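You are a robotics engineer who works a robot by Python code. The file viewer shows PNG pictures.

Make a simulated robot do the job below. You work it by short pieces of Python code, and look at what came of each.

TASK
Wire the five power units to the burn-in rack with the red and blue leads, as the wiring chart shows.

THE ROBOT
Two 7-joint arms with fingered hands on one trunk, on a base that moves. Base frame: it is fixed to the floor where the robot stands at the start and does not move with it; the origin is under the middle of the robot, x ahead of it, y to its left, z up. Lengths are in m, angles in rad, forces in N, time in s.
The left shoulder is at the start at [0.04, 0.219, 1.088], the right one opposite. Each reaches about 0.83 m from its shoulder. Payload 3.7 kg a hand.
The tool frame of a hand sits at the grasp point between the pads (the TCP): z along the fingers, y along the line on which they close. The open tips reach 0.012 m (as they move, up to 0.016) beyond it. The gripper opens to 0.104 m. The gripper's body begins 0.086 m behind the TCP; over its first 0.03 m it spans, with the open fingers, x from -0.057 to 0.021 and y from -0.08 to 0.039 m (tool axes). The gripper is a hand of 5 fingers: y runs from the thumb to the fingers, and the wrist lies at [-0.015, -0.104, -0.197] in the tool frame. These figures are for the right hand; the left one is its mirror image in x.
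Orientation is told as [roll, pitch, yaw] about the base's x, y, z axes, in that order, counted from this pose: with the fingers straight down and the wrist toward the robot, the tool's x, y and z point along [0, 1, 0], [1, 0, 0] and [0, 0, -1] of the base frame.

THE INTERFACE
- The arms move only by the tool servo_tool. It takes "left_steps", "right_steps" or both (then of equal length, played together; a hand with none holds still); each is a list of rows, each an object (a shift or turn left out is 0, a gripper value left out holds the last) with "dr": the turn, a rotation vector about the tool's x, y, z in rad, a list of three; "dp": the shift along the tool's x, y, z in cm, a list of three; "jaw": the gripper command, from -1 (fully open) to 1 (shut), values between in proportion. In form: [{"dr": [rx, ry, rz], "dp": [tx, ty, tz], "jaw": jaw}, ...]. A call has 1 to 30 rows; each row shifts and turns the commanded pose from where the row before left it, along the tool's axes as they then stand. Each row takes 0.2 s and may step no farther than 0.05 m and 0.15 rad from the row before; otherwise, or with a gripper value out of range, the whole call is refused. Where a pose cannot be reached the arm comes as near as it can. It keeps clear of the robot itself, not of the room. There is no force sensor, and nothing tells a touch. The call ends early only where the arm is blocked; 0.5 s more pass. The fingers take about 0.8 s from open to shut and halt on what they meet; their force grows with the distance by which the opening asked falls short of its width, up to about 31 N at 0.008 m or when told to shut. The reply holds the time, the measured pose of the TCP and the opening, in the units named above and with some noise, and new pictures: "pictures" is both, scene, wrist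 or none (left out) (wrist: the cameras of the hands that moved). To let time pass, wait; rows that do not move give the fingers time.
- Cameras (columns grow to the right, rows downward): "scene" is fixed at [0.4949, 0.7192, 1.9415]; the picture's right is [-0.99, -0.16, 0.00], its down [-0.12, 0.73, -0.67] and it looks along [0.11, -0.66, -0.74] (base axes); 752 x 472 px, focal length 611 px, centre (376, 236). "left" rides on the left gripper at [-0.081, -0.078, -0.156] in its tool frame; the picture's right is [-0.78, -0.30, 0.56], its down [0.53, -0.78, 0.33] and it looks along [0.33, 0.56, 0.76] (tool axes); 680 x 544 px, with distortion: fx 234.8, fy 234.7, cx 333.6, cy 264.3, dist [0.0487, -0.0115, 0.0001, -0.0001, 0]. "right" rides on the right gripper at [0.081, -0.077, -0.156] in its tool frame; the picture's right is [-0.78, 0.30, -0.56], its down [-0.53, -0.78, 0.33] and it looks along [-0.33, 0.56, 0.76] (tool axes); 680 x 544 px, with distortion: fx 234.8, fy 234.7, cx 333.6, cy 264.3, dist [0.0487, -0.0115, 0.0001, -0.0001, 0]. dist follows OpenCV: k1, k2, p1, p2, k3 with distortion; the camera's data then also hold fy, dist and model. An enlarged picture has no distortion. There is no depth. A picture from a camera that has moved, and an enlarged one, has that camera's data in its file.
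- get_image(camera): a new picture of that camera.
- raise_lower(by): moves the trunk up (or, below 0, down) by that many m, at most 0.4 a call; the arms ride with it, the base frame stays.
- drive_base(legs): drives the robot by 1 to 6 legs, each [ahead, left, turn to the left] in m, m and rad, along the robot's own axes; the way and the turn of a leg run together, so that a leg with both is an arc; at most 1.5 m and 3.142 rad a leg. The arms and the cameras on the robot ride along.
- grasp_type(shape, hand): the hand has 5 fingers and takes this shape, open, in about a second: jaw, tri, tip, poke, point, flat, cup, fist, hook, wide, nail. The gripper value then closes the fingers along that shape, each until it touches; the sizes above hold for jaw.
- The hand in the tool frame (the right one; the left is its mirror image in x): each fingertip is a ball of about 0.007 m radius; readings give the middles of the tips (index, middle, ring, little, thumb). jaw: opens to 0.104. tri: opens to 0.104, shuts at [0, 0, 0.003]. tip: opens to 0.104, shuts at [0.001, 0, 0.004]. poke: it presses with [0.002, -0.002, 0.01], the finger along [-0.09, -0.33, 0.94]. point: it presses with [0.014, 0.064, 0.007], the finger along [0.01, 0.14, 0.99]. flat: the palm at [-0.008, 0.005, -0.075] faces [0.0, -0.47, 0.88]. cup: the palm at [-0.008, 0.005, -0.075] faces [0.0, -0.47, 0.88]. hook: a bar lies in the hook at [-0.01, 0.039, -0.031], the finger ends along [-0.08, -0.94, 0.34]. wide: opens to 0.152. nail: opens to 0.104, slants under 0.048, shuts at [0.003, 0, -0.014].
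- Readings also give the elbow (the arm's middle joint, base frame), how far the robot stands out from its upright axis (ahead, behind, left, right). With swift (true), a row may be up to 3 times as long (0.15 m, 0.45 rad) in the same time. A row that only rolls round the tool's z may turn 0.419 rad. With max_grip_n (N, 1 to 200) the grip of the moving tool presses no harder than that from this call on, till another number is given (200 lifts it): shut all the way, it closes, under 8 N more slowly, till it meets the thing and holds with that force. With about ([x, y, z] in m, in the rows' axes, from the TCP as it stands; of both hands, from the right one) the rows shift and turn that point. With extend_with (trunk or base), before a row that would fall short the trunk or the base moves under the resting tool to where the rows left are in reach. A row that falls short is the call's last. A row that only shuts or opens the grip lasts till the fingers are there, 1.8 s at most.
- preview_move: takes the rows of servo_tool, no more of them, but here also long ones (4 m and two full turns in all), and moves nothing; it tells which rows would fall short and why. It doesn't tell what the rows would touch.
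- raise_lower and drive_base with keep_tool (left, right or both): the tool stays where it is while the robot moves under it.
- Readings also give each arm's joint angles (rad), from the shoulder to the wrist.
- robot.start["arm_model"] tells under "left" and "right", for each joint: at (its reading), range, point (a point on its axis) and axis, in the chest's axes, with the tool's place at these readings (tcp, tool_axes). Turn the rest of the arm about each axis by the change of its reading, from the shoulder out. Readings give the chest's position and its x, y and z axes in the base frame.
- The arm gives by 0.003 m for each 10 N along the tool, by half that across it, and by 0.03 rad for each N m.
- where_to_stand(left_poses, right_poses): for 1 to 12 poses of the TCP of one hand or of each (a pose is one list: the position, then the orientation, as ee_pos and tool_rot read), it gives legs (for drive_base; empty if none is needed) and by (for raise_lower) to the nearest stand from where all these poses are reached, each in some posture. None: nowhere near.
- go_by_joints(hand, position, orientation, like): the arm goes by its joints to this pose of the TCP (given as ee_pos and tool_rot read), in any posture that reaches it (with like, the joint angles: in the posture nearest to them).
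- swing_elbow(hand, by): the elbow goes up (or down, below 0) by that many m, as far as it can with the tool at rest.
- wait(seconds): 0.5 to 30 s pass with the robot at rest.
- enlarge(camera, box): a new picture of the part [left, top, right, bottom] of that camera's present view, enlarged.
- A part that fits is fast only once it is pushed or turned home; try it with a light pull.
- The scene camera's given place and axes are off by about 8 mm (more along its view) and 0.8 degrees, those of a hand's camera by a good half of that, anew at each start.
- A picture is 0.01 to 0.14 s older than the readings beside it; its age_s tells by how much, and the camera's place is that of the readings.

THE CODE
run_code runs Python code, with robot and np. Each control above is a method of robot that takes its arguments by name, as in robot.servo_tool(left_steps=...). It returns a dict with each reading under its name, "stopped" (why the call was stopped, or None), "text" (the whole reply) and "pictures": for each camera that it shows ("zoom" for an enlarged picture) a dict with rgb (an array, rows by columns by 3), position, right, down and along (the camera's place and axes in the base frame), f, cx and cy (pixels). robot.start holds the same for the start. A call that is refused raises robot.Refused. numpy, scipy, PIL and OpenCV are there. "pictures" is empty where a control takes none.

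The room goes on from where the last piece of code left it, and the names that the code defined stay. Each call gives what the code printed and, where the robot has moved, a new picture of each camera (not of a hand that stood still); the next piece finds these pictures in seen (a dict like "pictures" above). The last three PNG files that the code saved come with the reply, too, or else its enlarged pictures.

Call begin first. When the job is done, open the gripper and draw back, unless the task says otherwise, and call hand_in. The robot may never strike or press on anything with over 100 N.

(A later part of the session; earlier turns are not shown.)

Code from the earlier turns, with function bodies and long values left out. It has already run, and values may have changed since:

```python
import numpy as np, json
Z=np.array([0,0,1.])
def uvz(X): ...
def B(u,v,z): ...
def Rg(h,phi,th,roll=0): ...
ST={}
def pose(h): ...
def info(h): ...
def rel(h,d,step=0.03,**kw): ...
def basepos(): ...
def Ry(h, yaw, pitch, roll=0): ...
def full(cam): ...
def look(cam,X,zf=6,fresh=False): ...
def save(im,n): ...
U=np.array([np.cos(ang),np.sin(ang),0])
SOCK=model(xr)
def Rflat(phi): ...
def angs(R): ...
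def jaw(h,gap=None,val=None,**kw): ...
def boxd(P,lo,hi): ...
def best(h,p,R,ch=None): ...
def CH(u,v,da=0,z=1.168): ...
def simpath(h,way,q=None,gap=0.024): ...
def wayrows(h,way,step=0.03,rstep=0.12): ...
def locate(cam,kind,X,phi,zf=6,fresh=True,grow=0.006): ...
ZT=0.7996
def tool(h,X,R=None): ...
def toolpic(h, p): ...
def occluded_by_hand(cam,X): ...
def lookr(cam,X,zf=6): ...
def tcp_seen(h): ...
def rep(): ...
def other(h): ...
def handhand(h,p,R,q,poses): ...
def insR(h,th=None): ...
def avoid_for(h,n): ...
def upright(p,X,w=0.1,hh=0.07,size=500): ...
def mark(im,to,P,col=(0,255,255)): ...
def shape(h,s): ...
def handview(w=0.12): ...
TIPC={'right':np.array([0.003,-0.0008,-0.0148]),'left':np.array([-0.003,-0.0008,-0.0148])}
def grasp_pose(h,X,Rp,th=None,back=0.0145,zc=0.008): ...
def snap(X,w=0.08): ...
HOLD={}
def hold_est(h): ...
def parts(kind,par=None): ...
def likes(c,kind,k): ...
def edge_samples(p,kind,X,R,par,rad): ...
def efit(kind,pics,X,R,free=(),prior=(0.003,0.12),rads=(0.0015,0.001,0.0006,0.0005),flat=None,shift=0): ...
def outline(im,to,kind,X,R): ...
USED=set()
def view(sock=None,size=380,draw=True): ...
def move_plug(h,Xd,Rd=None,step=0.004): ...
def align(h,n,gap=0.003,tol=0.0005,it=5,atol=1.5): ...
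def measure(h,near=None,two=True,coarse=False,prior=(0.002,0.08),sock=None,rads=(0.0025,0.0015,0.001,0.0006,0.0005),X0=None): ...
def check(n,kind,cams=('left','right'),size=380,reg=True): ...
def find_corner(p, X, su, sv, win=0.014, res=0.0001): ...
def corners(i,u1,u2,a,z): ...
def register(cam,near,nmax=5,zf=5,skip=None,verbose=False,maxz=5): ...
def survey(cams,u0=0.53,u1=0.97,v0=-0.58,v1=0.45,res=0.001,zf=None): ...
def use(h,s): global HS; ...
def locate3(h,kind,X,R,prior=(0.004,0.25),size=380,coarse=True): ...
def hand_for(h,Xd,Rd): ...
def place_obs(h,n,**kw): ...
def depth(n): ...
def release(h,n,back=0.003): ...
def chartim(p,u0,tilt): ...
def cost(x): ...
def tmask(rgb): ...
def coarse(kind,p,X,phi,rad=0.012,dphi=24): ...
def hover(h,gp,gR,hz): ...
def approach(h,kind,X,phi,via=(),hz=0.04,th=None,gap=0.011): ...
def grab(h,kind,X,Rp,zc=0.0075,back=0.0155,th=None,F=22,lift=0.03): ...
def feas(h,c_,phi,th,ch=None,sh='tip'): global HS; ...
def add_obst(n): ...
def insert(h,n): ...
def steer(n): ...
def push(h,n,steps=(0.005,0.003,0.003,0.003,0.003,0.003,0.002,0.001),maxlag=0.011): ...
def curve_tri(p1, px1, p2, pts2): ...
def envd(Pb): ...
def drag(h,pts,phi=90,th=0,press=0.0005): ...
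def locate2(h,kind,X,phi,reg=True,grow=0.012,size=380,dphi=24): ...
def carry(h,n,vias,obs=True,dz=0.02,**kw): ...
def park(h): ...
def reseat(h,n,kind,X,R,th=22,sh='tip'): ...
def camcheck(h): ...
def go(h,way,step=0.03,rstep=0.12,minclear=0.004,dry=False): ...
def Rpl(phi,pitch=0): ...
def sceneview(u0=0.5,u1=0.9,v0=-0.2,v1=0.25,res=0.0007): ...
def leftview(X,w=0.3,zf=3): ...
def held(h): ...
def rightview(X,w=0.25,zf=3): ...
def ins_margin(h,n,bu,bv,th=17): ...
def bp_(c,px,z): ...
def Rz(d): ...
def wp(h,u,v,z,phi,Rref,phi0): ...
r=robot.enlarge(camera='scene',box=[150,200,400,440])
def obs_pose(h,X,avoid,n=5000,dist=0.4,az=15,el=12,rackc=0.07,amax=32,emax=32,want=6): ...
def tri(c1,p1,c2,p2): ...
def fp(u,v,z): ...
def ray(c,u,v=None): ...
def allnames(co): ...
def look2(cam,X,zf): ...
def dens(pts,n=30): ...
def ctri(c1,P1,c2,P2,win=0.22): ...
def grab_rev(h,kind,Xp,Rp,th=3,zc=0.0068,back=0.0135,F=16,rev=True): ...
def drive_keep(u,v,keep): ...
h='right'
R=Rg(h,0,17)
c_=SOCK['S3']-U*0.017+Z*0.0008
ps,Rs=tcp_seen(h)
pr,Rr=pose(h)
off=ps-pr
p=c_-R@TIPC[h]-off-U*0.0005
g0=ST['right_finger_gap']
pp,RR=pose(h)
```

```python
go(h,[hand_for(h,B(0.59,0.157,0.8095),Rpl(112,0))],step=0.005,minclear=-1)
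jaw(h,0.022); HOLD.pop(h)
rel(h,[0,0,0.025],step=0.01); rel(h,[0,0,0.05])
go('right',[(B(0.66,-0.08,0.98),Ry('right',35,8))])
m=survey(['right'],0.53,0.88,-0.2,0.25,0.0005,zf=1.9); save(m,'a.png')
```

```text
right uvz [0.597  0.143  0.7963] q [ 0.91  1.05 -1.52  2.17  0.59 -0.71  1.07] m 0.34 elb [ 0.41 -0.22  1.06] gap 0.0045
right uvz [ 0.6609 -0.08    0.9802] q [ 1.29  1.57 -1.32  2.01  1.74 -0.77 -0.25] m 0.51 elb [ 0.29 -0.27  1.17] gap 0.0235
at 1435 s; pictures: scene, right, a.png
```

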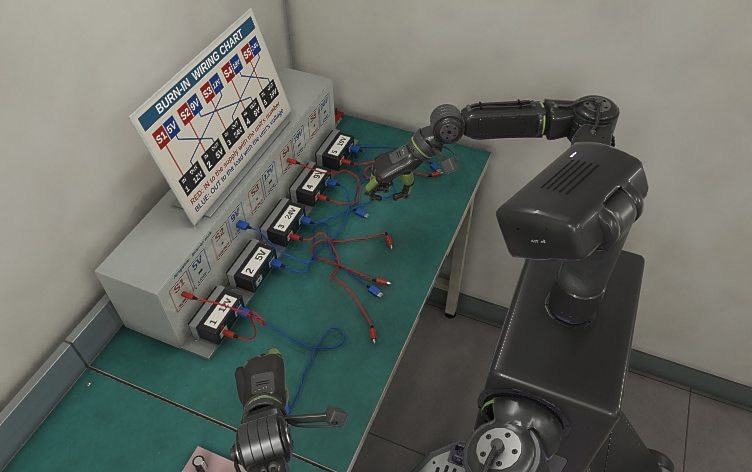

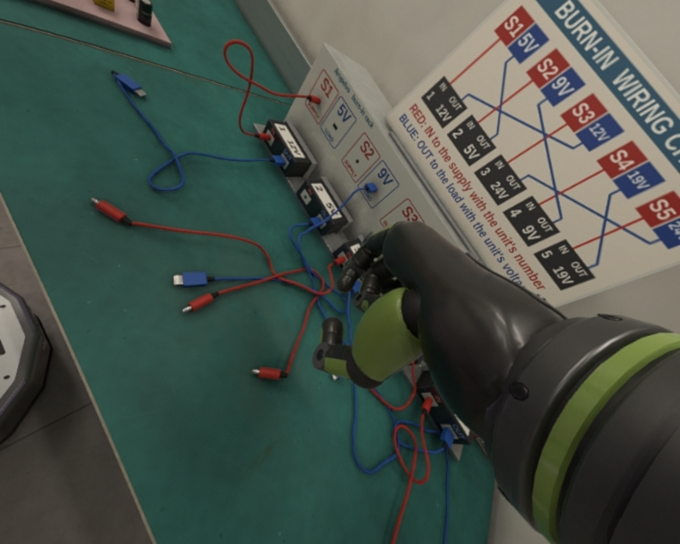

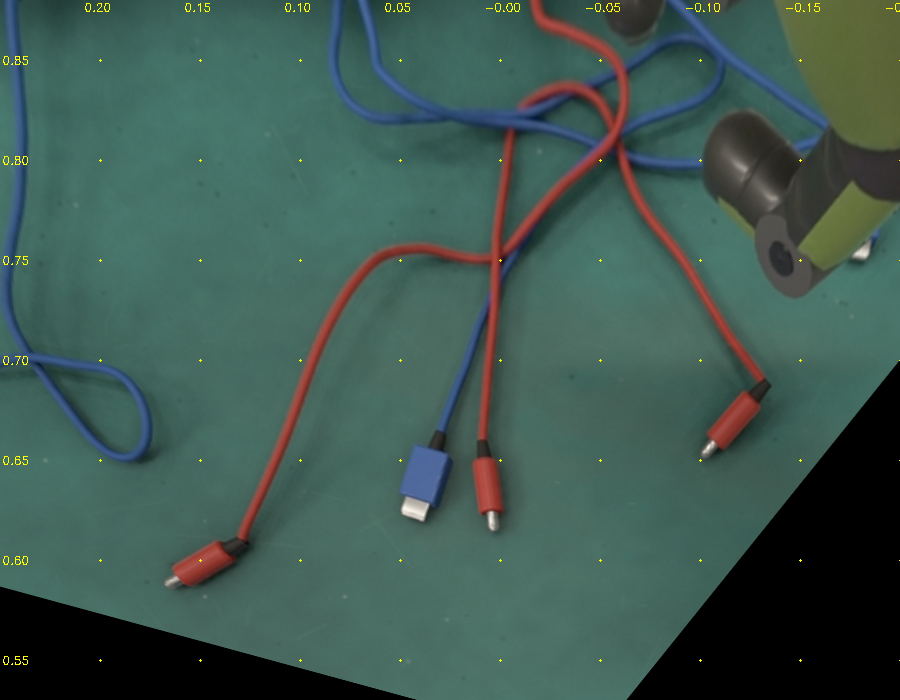

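```python
info('right'); info('left')
m=survey(['right'],0.53,0.93,-0.25,0.25,0.0005,zf=1.9); save(m,'a.png')
p=full('scene'); save(p['rgb'],'b.png')
```

```text
right uvz [ 0.6609 -0.08    0.9802] q [ 1.29  1.57 -1.32  2.01  1.74 -0.77 -0.25] m 0.51 elb [ 0.29 -0.27  1.17] gap 0.0235
left uvz [0.6582 0.4199 1.    ] q [ 1.19  1.26 -1.22  2.17  1.58 -0.64 -0.13] m 0.34 elb [0.37 0.78 1.14] gap 0.0234
at 1435 s; pictures: a.png, b.png
```

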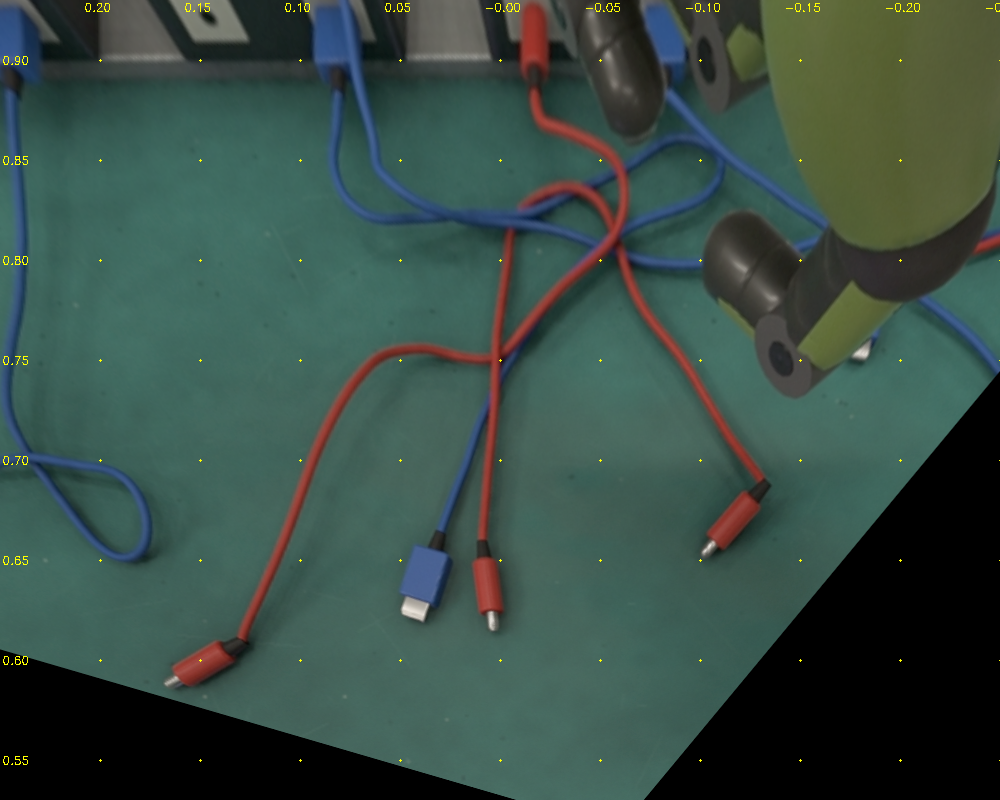

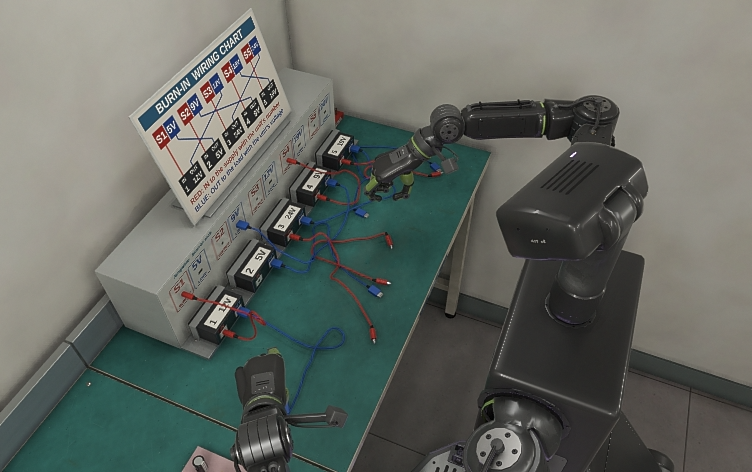

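```python
h='right'
drag(h,[(0.612,0.022),(0.632,0.019),(0.645,0.008),(0.650,-0.028)],phi=90)
m=survey(['right'],0.53,0.93,-0.25,0.25,0.0005,zf=1.0); save(m,'a.png')
```

```text
right uvz [0.6131 0.0208 0.8231] q [ 1.04  1.22 -1.6   2.32  0.4  -1.13  1.4 ] m 0.20 elb [ 0.38 -0.25  1.1 ] gap 0.0
[0.0039 0.0008 0.0033]
[0.0003 0.0004 0.0011]
at 1445 s; pictures: scene, right, a.png
```

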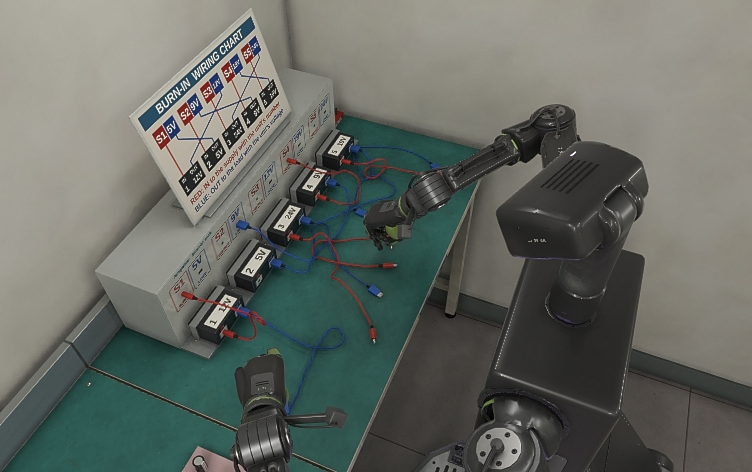

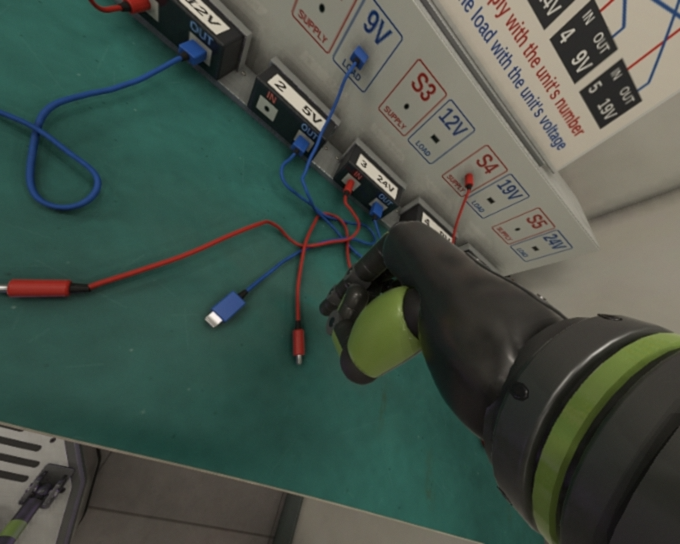

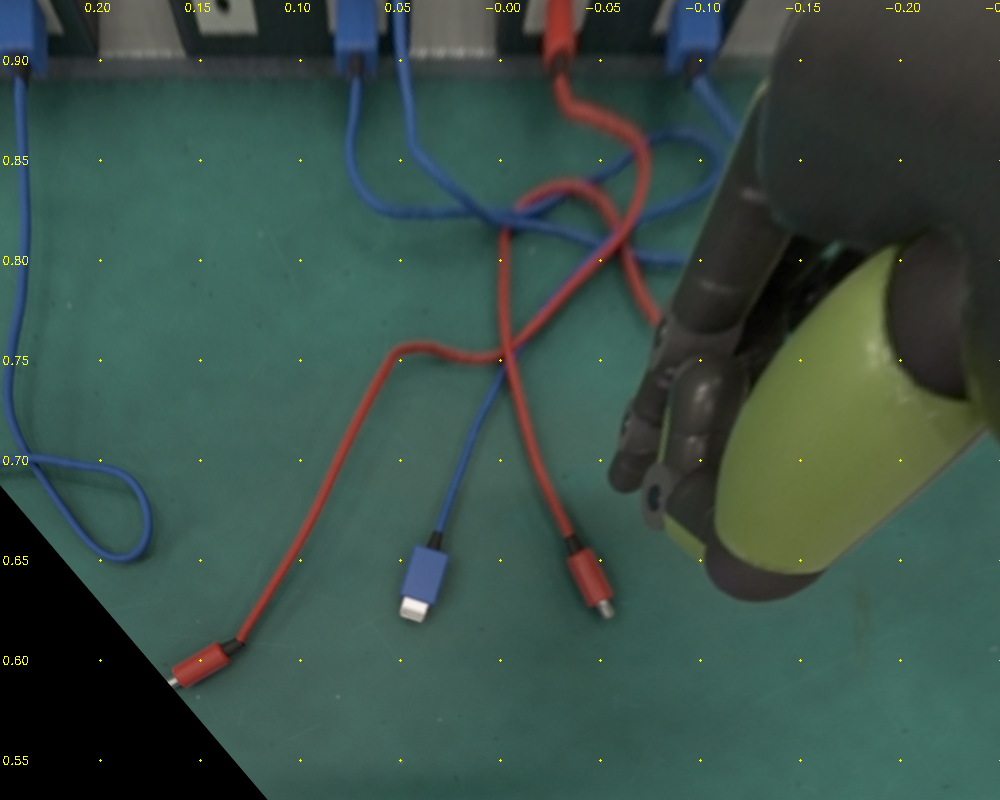

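```python
rel(h,[0,0,0.04],step=0.02)
use(h,'nail'); jaw(h,0.022)
print(feas(h,(0.643,-0.044),208,17,sh='nail'))
X=B(0.630,-0.050,ZT+0.0055); gp,gR=grasp_pose(h,X,Rflat(208),17); hv=hover(h,gp,gR,0.035)
p,R=pose(h)
way=[(hv+0.07*Z,Rg(h,150,10)),(hv+0.05*Z,gR),(hv,gR)]
go(h,way,dry=True)
```

```text
(0.44, 0.123, 'unit', array([ 1.5,  0.7, -2.1,  1.1,  2.4, -1.4, -1.9]))
(0.038, 4, 'table') 0.24 0.0001 [ 1.21  0.85 -1.49  1.12  2.02 -1.7  -1.72] every row is in reach
at 1450 s; pictures: scene, right
```

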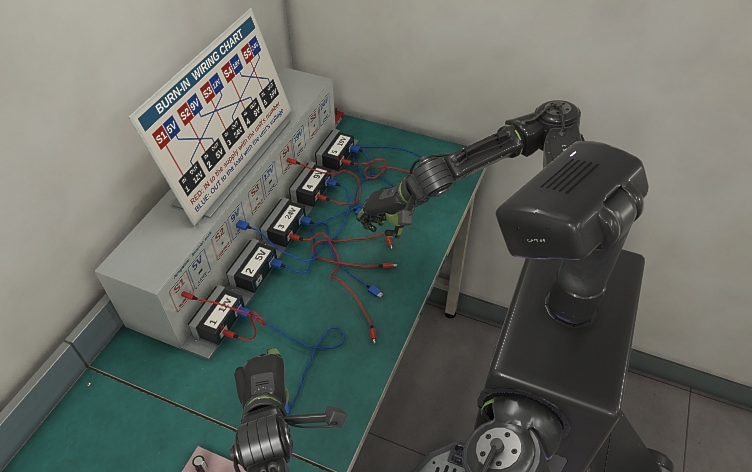

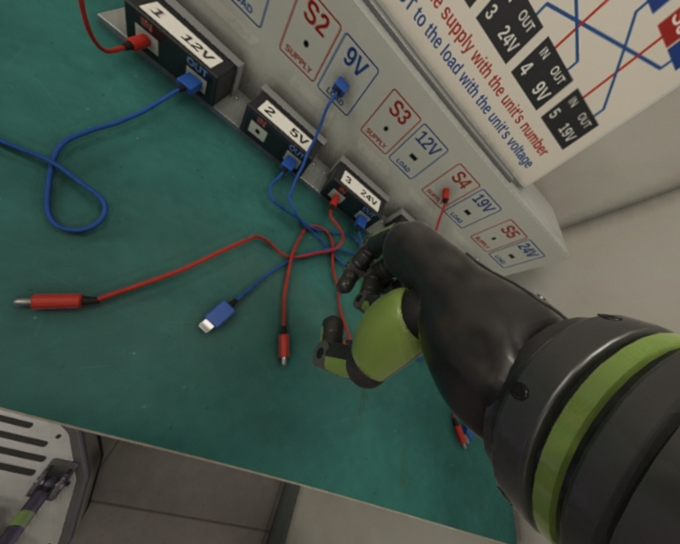

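```python
go(h,way)
Xp,Rp,a=locate2(h,'r',X,208); save(a,'a.png')
```

```text
right uvz [ 0.642 -0.06   0.829] q [ 1.23  0.86 -1.51  1.15  2.04 -1.7  -1.7 ] m 0.31 elb [ 0.48 -0.19  1.1 ] gap 0.0223
right reg [] [] [0. 0. 0.] [0. 0. 0.]
located [ 0.6324 -0.0494  0.8056] -153.8 [[117, 0, 43]] 0.87 dz 2.6 [-154.3   -1.     0. ]
at 1454 s; pictures: scene, right, a.png
```

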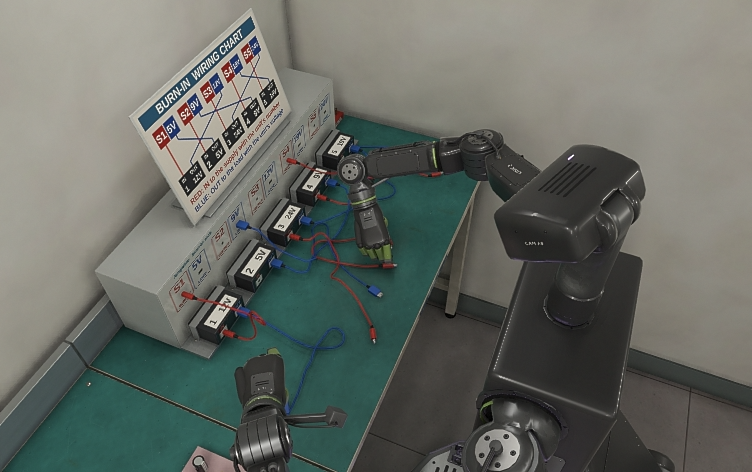

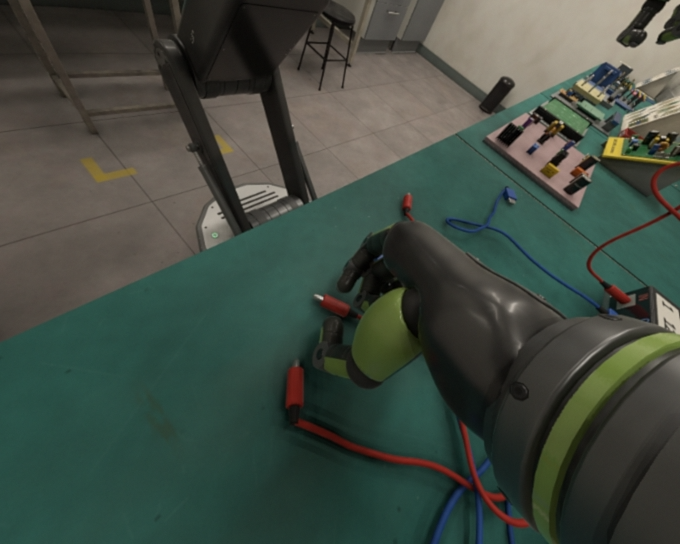

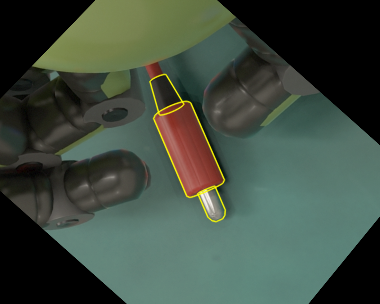

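```python
a=grab(h,'r',Xp,Rp,zc=0.0068,back=0.016,F=22); save(a,'a.png'); X_,R_=held(h); print(uvz(X_),angs(R_))
```

```text
right reg [] [] [0. 0. 0.] [0. 0. 0.]
located [ 0.6315 -0.0502  0.8056] -153.7 [[94, 1, 27]] 0.87 dz 2.0 [-153.6    0.2   -0. ]
grab z 0.7941 want 0.7914 gap 0.0103 0.0053
right reg [] [] [0. 0. 0.] [0. 0. 0.]
plug [ 0.6325 -0.0533  0.8332] [-148.4   -1.1    0.1] [[68, 17, 37]] tool [18.5 -4.1 -6.8] gap 0.0053
[ 0.6323 -0.0528  0.8325] [-148.5   -0.9    0. ]
at 1460 s; pictures: scene, right, a.png
```

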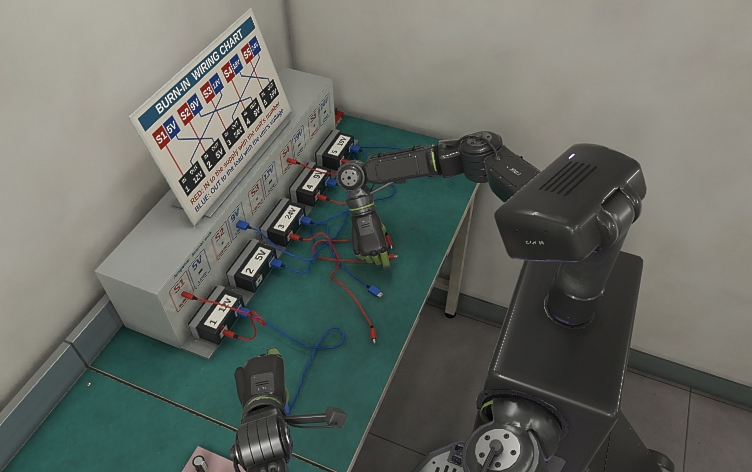

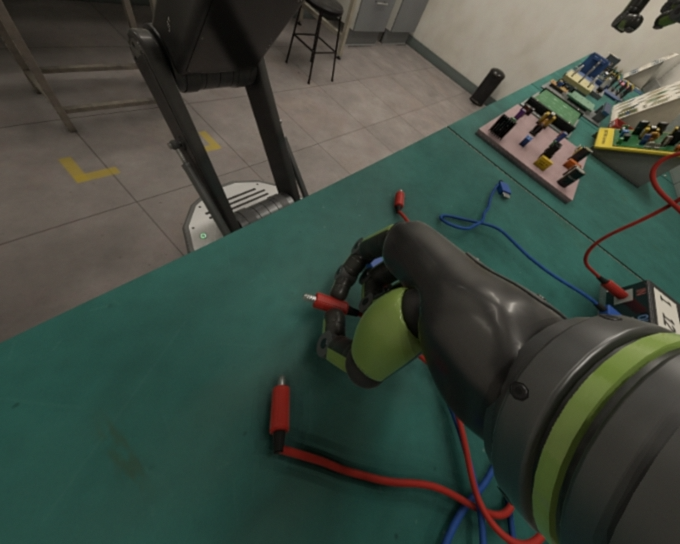

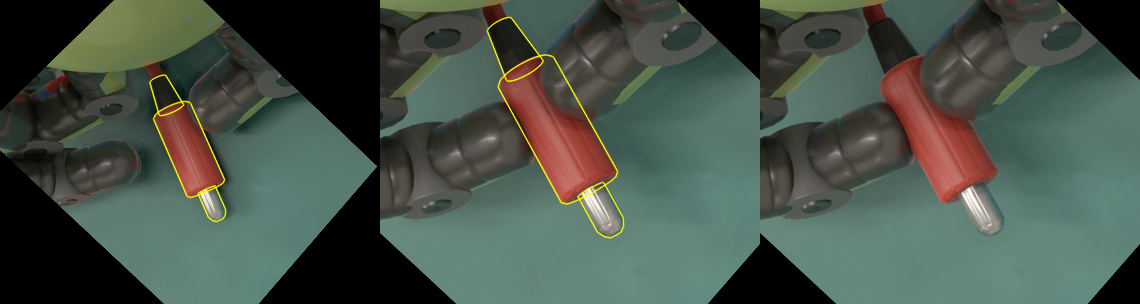

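```python
way=[hand_for(h,B(u,v,z),Rpl(ph,0)) for u,v,z,ph in [(0.638,-0.03,0.855,200),(0.64,0.01,0.86,172),(0.66,0.07,0.865,135),(0.71,0.125,0.865,90),(0.765,0.14,0.865,50)]]
go(h,way,step=0.015)
p=full('scene'); r=look2('scene',B(0.76,0.04,0.82),3.0); save(r['rgb'],'a.png')
```

```text
right uvz [0.7558 0.1272 0.853 ] q [ 1.09  0.62 -1.42  1.87  0.46 -1.6   2.12] m 0.41 elb [ 0.52 -0.12  1.05] gap 0.0047
Traceback (most recent call last):
  File "code214", line 3, in <module>
    p=full('scene'); r=look2('scene',B(0.76,0.04,0.82),3.0); save(r['rgb'],'a.png')
                       ~~~~~^^^^^^^^^^^^^^^^^^^^^^^^^^^^^^^
  File "code181", line 2, in look2
    full(cam); return lookr(cam,X,zf)
                      ~~~~~^^^^^^^^^^
  File "code29", line 31, in lookr
    def lookr(cam,X,zf=6): return corr(look(cam,X,zf),cam,CAL[cam]+REG[cam])
                                                                   ~~~^^^^^
KeyError: 'scene'
at 1467 s; pictures: scene, right, 3825_zoom.png
```

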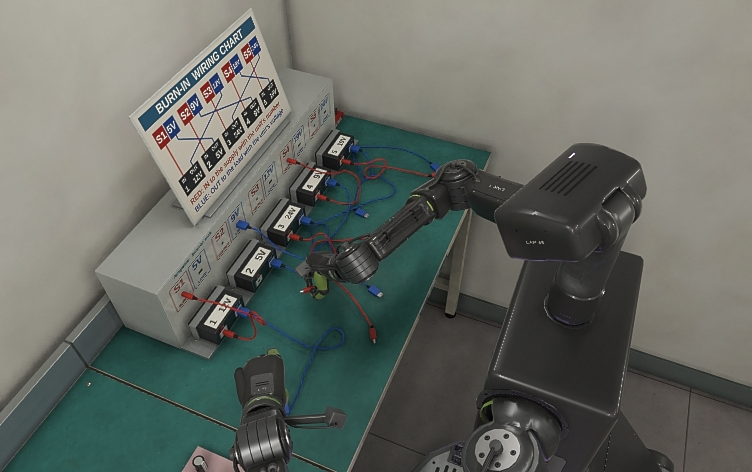

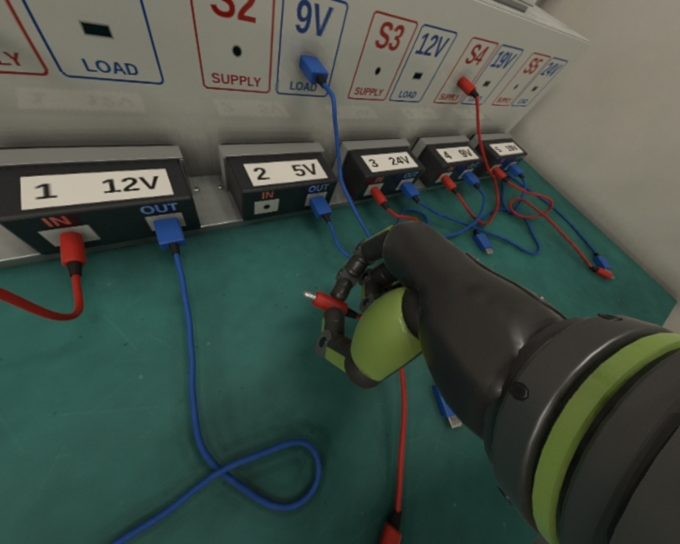

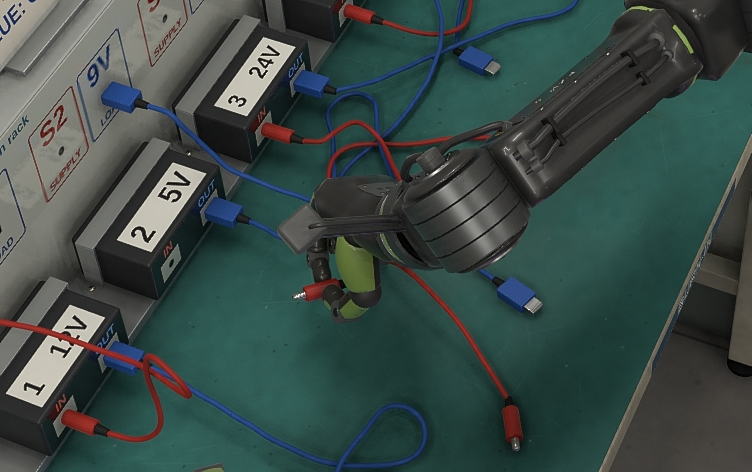

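```python
drive_keep(0.278,0.262,'right')
print(basepos()); info('right'); info('left')
carry(h,'I2',[(0.79,0.135,0.86,25)],dz=0.02,el=17,az=15)
```

```text
base (array([0.2745, 0.2589]), np.float64(0.007385792929299501)) None
(array([0.2745, 0.2589]), np.float64(0.007385792929299501))
right uvz [0.7553 0.1263 0.8543] q [ 1.04  0.66 -1.42  2.04  0.42 -1.7   2.2 ] m 0.31 elb [ 0.54 -0.14  1.04] gap 0.0047
left uvz [0.7028 0.418  0.9999] q [ 1.19  1.26 -1.21  2.18  1.58 -0.64 -0.13] m 0.33 elb [0.42 0.77 1.13] gap 0.0234
right uvz [0.7768 0.125  0.8469] q [ 1.02  0.45 -1.35  1.79  0.44 -1.97  2.45] m 0.04 elb [ 0.57 -0.08  1.02] gap 0.0047
655 12 {'env': 1335, 'hand': 63, 'obst': 8, 'ik': 1}
observer [0.7624 0.5701 0.9694] az 16 1.6
left uvz [0.8793 0.4627 0.8834] q [ 0.94  0.63 -0.9   0.79  2.45 -1.11 -1.34] m 0.41 elb [0.53 0.65 1.02] gap 0.0234
right uvz [0.8401 0.1278 0.8149] q [ 1.15  0.19 -1.45  1.2   0.63 -1.91  2.72] m 0.09 elb [0.61 0.   1.04] gap 0.0047
tip-sock [-23.3  -0.4  -2.6] [ 0.2  0.8 -0. ] [[58, 21, 42], [28, 24, 24]] tool [18.7 -4.8 -6.2] gap 0.0047
at 1480 s; pictures: scene, right, left, a.png
```

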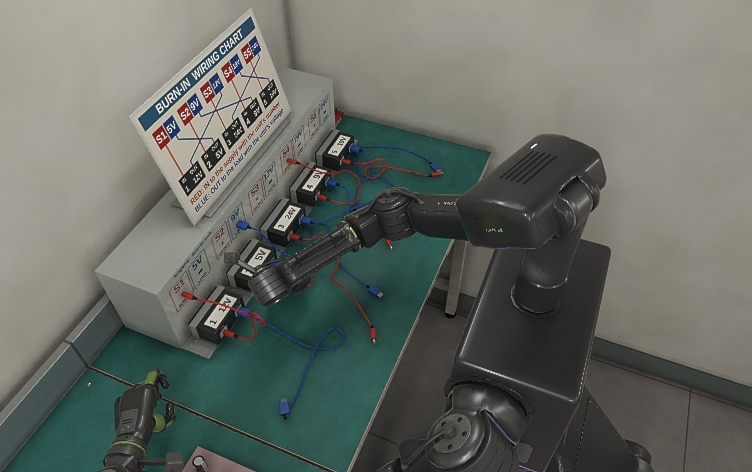

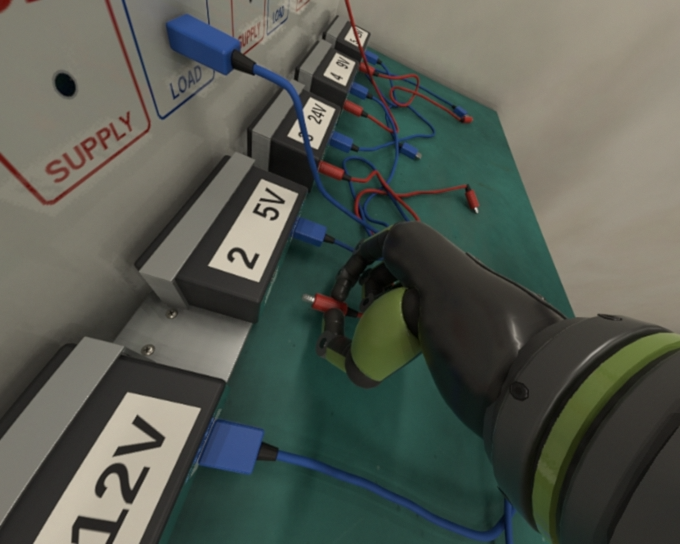

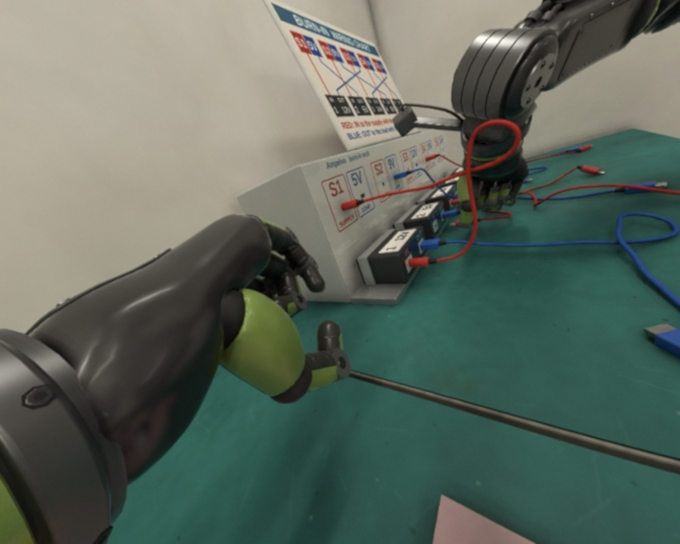

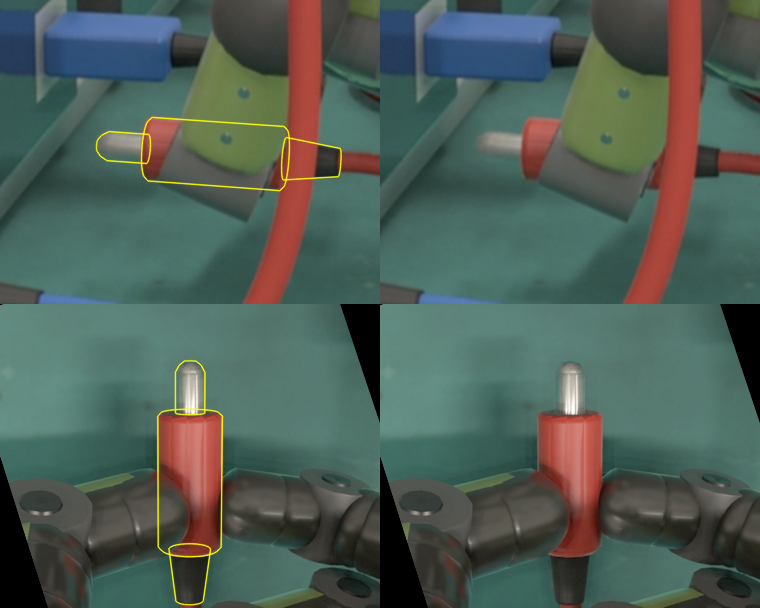

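```python
go(h,[hand_for(h,SOCK['I2']+0.008*U,Rflat(0))],dry=True)
ok=insert(h,'I2')
```

```text
(0.001, 2, 'unit') 0.14 0.0001 [ 1.2   0.09 -1.45  0.93  0.63 -1.79  2.59] every row is in reach
tip-sock [-9.6 -0.6  0.8] [0.  1.3 0. ] [[59, 28, 34], [28, 28, 48]] tool [18.8 -4.7 -6.1] gap 0.005
tip-sock [-3.7  0.1 -0.1] [-1.   0.4  0. ] [[59, 28, 33], [31, 34, 46]] tool [19.  -4.4 -6.3] gap 0.005
tip-sock [ 1.4 -0.2  0. ] [-0.8  0.8  0. ] [[58, 9, 33], [28, 23, 43]] tool [19.  -4.4 -6.4] gap 0.005
tip-sock [ 3.  -0.2 -0. ] [-2.3 -0.9  0. ] [[54, 5, 34], [29, 8, 39]] tool [18.4 -3.5 -6.5] gap 0.005
tip-sock [ 4.6 -0.1  0.1] [-0.6  0.3  0. ] [[52, 4, 33], [25, 14, 37]] tool [17.4 -4.  -7.2] gap 0.0049
tip-sock [ 5.  -0.   0.2] [0.  1.2 0. ] [[50, 3, 40], [22, 9, 39]] tool [16.4 -4.1 -7.8] gap 0.0044
tip-sock [ 5.7 -0.1  0.1] [0.6 0.4 0. ] [[49, 2, 35], [23, 9, 39]] tool [15.4 -4.1 -7.8] gap 0.0044
tip-sock [9.7 0.1 0.9] [-0.5  0.9  0. ] [[32, 2, 32], [33, 0, 37]] tool [15.9 -4.1 -8.3] gap 0.0047
tip-sock [9.7 0.1 0.9] [-0.3  1.1  0.1] [[32, 1, 30], [34, 0, 39]] tool [15.8 -4.1 -8.4] gap 0.0048
home; lag 6.6
inserted True
check I2 front-face [0.1 0.1 0.3] [ 0.1  0.4 -0. ] [[91, 0, 45], [113, 2, 47]]
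at 1492 s; pictures: scene, right, a.png, b.png
```

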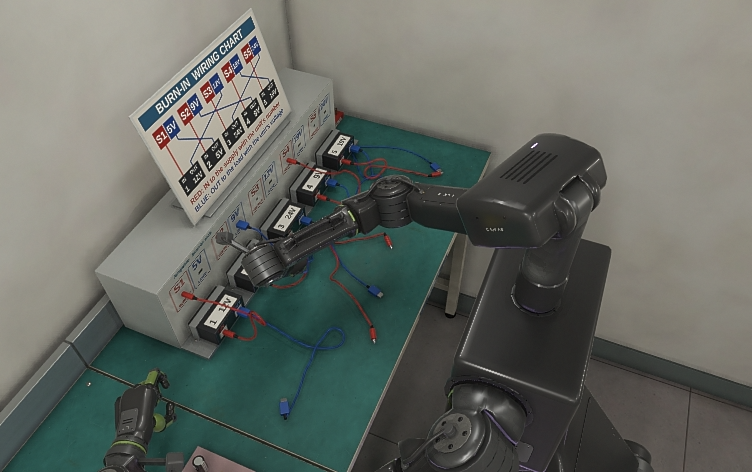

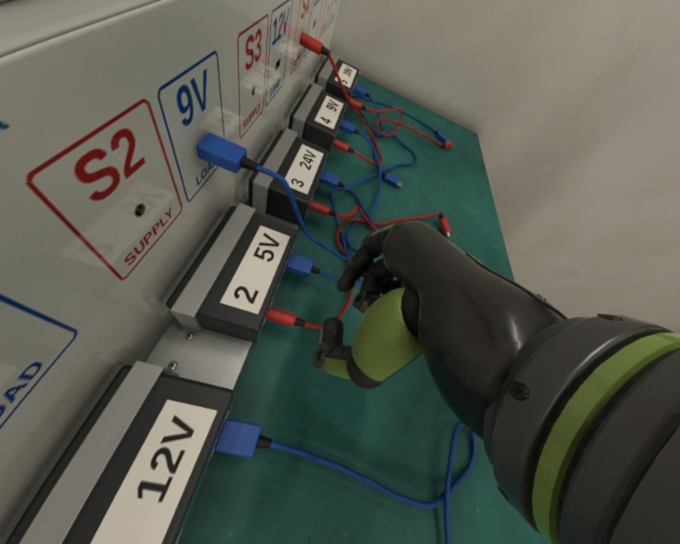

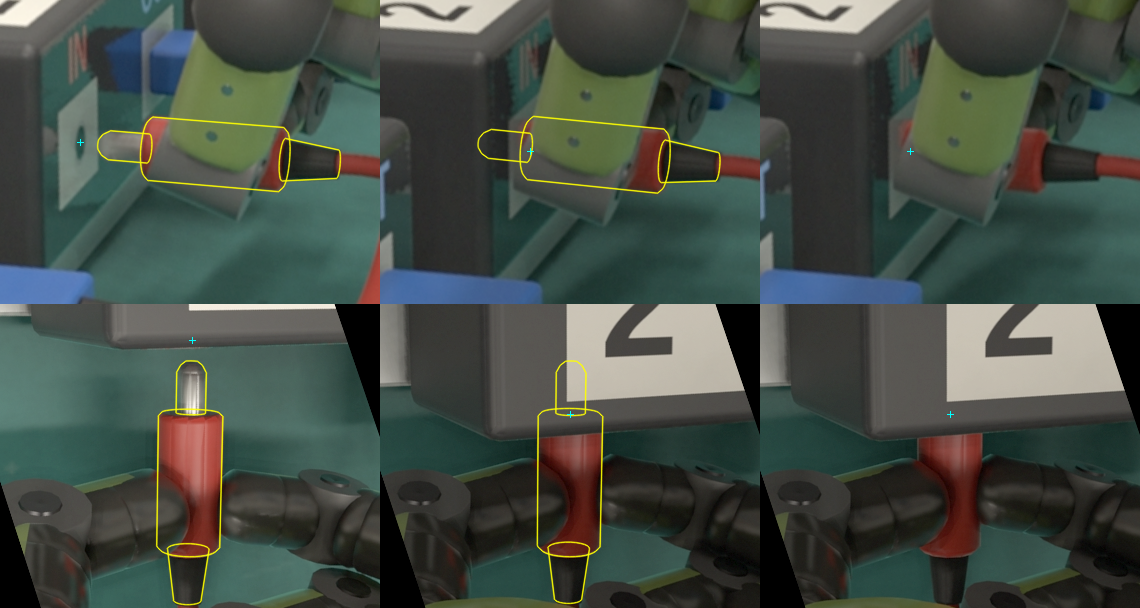

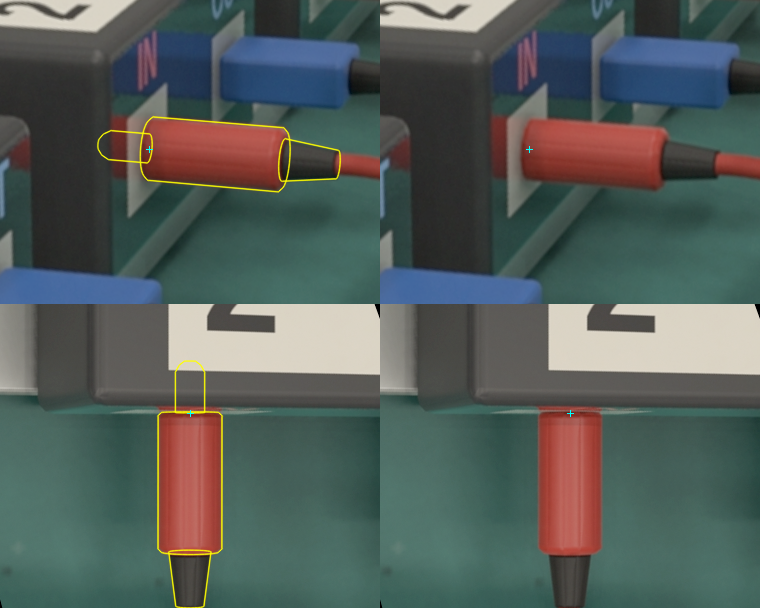

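```python
go('left',[(pose('left')[0]-0.06*U+0.06*Z,pose('left')[1]),(B(0.70,0.42,1.0),Ry('left',-55,20))])
p,R=pose(h)
go(h,[(p+0.05*Z-0.03*U,R),(B(0.72,0.03,0.97),Ry('right',55,8)),(B(0.68,-0.08,0.98),Ry('right',35,8))])
m=survey(['right'],0.53,0.93,-0.25,0.25,0.0005,zf=1.9); save(m,'a.png')
save(look('scene',B(0.78,0.02,0.82),3.5)['rgb'],'b.png')
```

```text
left uvz [0.7004 0.4216 1.    ] q [ 1.17  1.28 -1.19  2.19  1.57 -0.64 -0.12] m 0.32 elb [0.41 0.78 1.14] gap 0.0234
right uvz [ 0.6785 -0.0818  0.9818] q [ 2.03  1.67 -2.01  2.1   1.7  -0.84 -0.22] m 0.41 elb [ 0.31 -0.27  1.15] gap 0.0237
at 1501 s; pictures: scene, right, left, a.png, b.png
```

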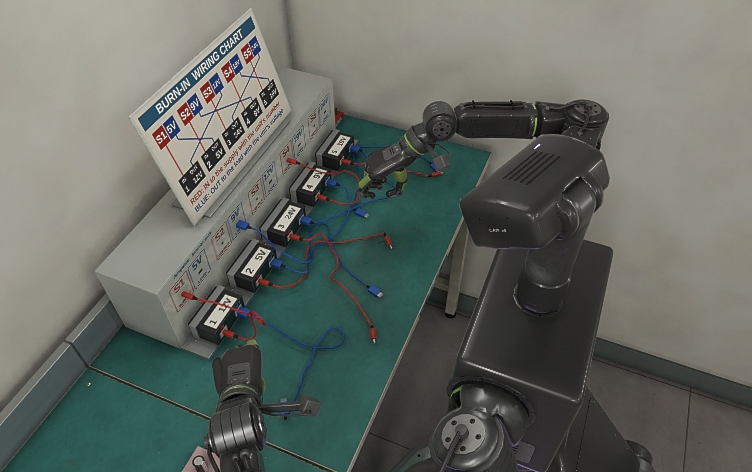

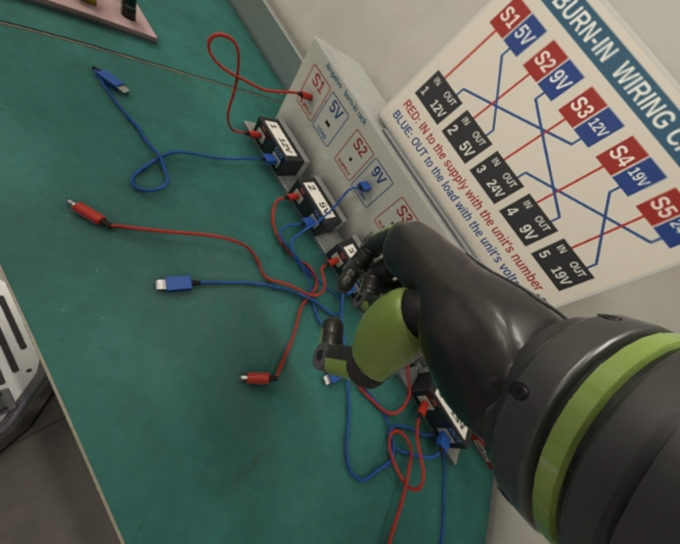

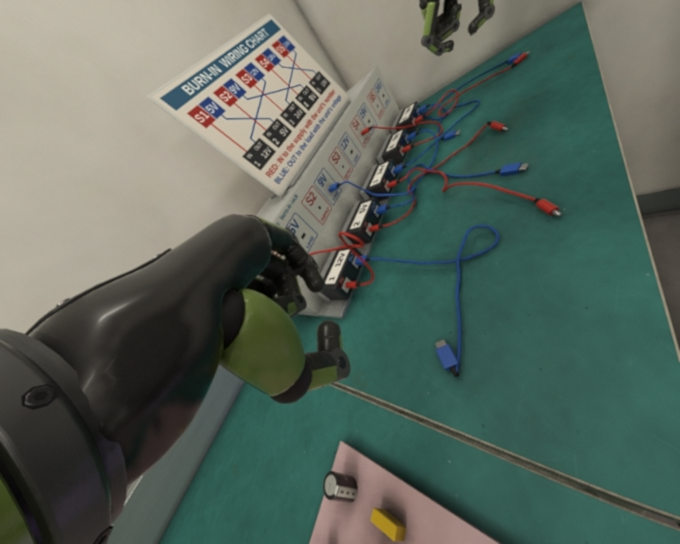

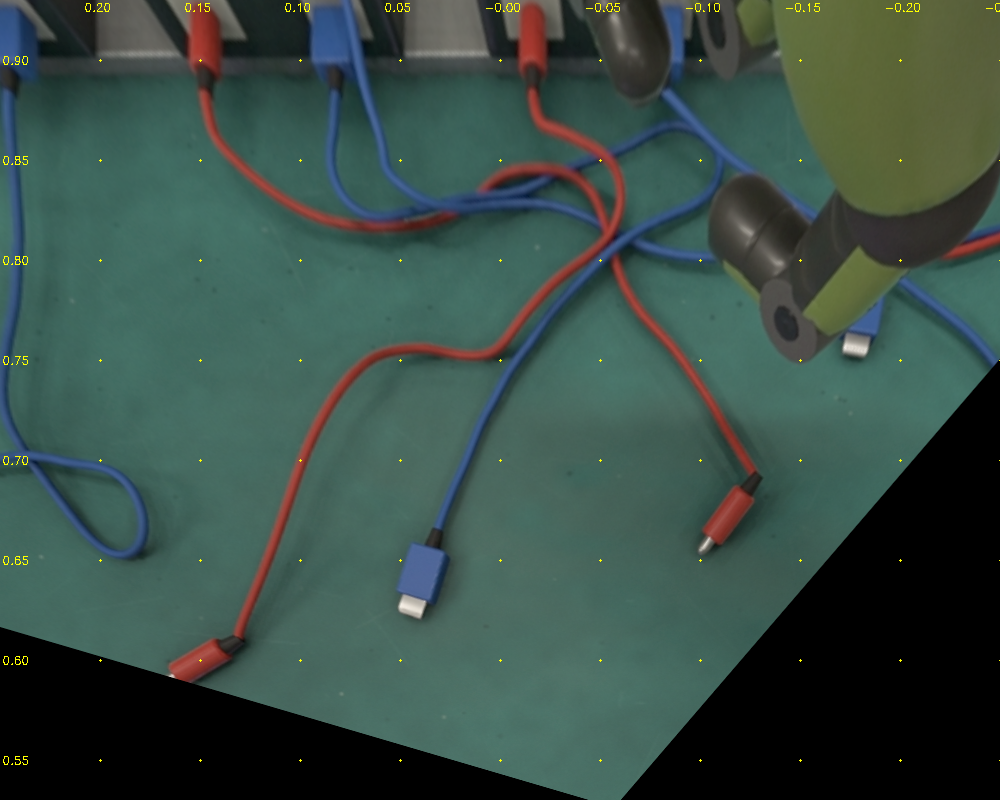

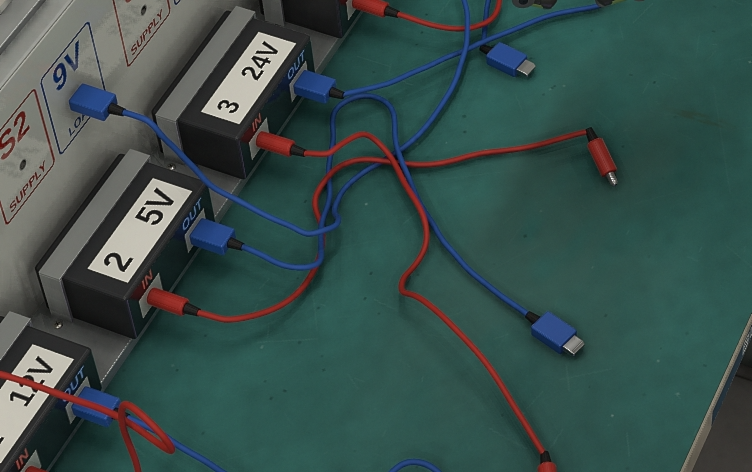

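```python
jaw(h,0.029)
print(feas(h,(0.642,0.038),167,17,sh='nail'), feas(h,(0.64,-0.23),212,17,sh='nail'), feas(h,(0.597,0.148),115,17,sh='nail'),feas(h,(0.67,-0.115),140,17,sh='nail'))
X=B(0.630,0.041,ZT+0.005); gp,gR=grasp_pose(h,X,Rflat(167),17); hv=hover(h,gp,gR,0.035)
way=[(hv+0.10*Z,Rg(h,140,10)),(hv+0.05*Z,gR),(hv,gR)]
go(h,way,dry=True)
go(h,way)
Xp,Rp,a=locate2(h,'b',X,167); save(a,'a.png')
```

```text
(0.83, 0.169, 'unit', array([ 0.8,  1. , -1.1,  1.7,  1.9, -1.1, -0.9])) (0.23, 0.122, 'unit', array([ 1.2,  1. , -1.7,  0.8,  2. , -1.8, -2.3])) (0.23, 0.235, 'unit', array([ 0.9,  1.1, -1.6,  2.3,  0.4, -0.7,  1.2])) (0.82, 0.149, 'unit', array([ 0.3,  1.1, -0.4,  1.4,  1.9, -1.2, -0.9]))
(0.038, 4, 'table') 0.34 0.0002 [ 1.58  1.13 -2.11  1.76  2.3  -0.85 -1.09] every row is in reach
right uvz [0.6324 0.0237 0.8267] q [ 1.55  1.13 -2.08  1.76  2.28 -0.85 -1.08] m 0.49 elb [ 0.47 -0.23  1.16] gap 0.0296
located [0.6293 0.0423 0.8046] 162.2 [[125, 36, 41]] 0.88 dz -0.6 [162.3   0.2   0.2]
at 1504 s; pictures: scene, right, a.png
```

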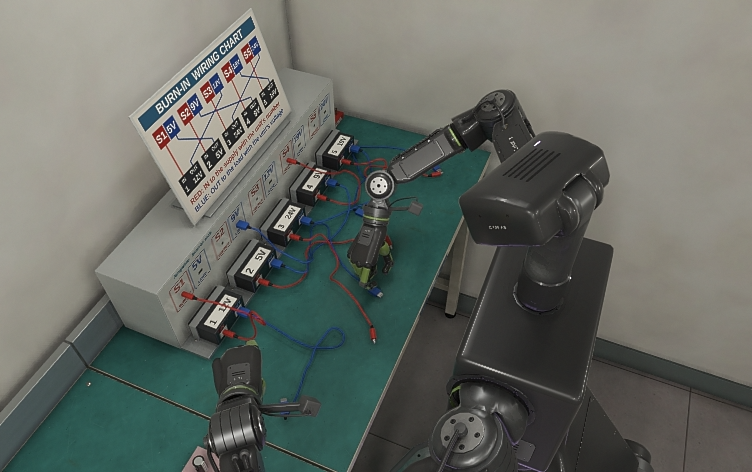

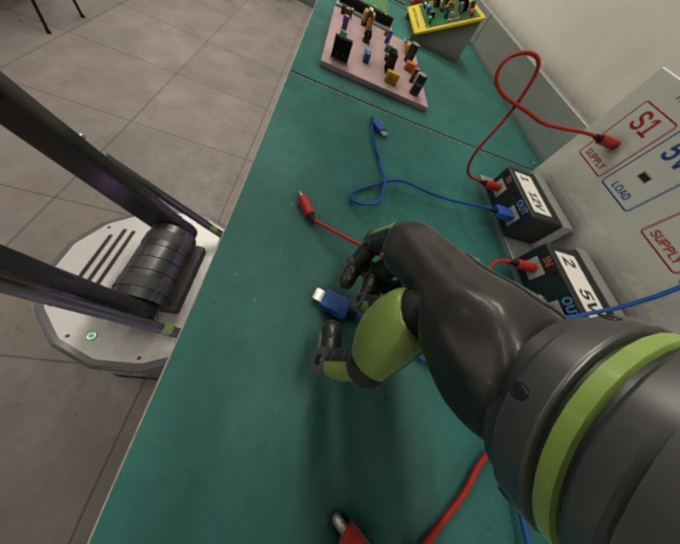

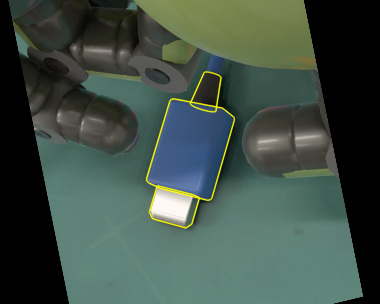

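```python
a=grab(h,'b',Xp,Rp,zc=0.0068,back=0.016,F=22); save(a,'a.png'); X_,R_=held(h); print(uvz(X_),angs(R_))
if ST['right_finger_gap']>0.009:
    way=[hand_for(h,B(u,v,z),Rpl(ph,0)) for u,v,z,ph in [(0.63,0.02,0.87,168),(0.615,-0.04,0.88,176),(0.61,-0.11,0.88,185),(0.615,-0.19,0.87,195),(0.635,-0.24,0.845,200)]]
    go(h,way,step=0.015)
    save(look('scene',B(0.75,-0.12,0.82),3.5)['rgb'],'b.png')
```

```text
right reg ['C2d', 'C2c'] [0.05 0.07] [-0.9  2.  -1.1] [-0.3 -1.6 -1.1]
located [0.6288 0.0423 0.8046] 162.5 [[104, 44, 28]] 0.87 dz -0.8 [162.   -1.2   1.8]
grab z 0.7927 want 0.7914 gap 0.0176 0.0113
right reg ['L1'] [0.02] [-1.1  1.2 -1.8] [-0.2 -1.7 -0.5]
plug [0.628  0.0419 0.8317] [160.7  -2.3   6.7] [[84, 19, 45]] tool [17.5 -1.6 -5.4] gap 0.0113
[0.6296 0.0407 0.8311] [160.6  -2.4   6.6]
right uvz [ 0.6491 -0.2324  0.8344] q [ 1.32  0.88 -1.94  0.51  2.32 -1.93 -2.29] m 0.08 elb [ 0.52 -0.19  1.11] gap 0.0113
at 1515 s; pictures: scene, right, a.png, b.png
```

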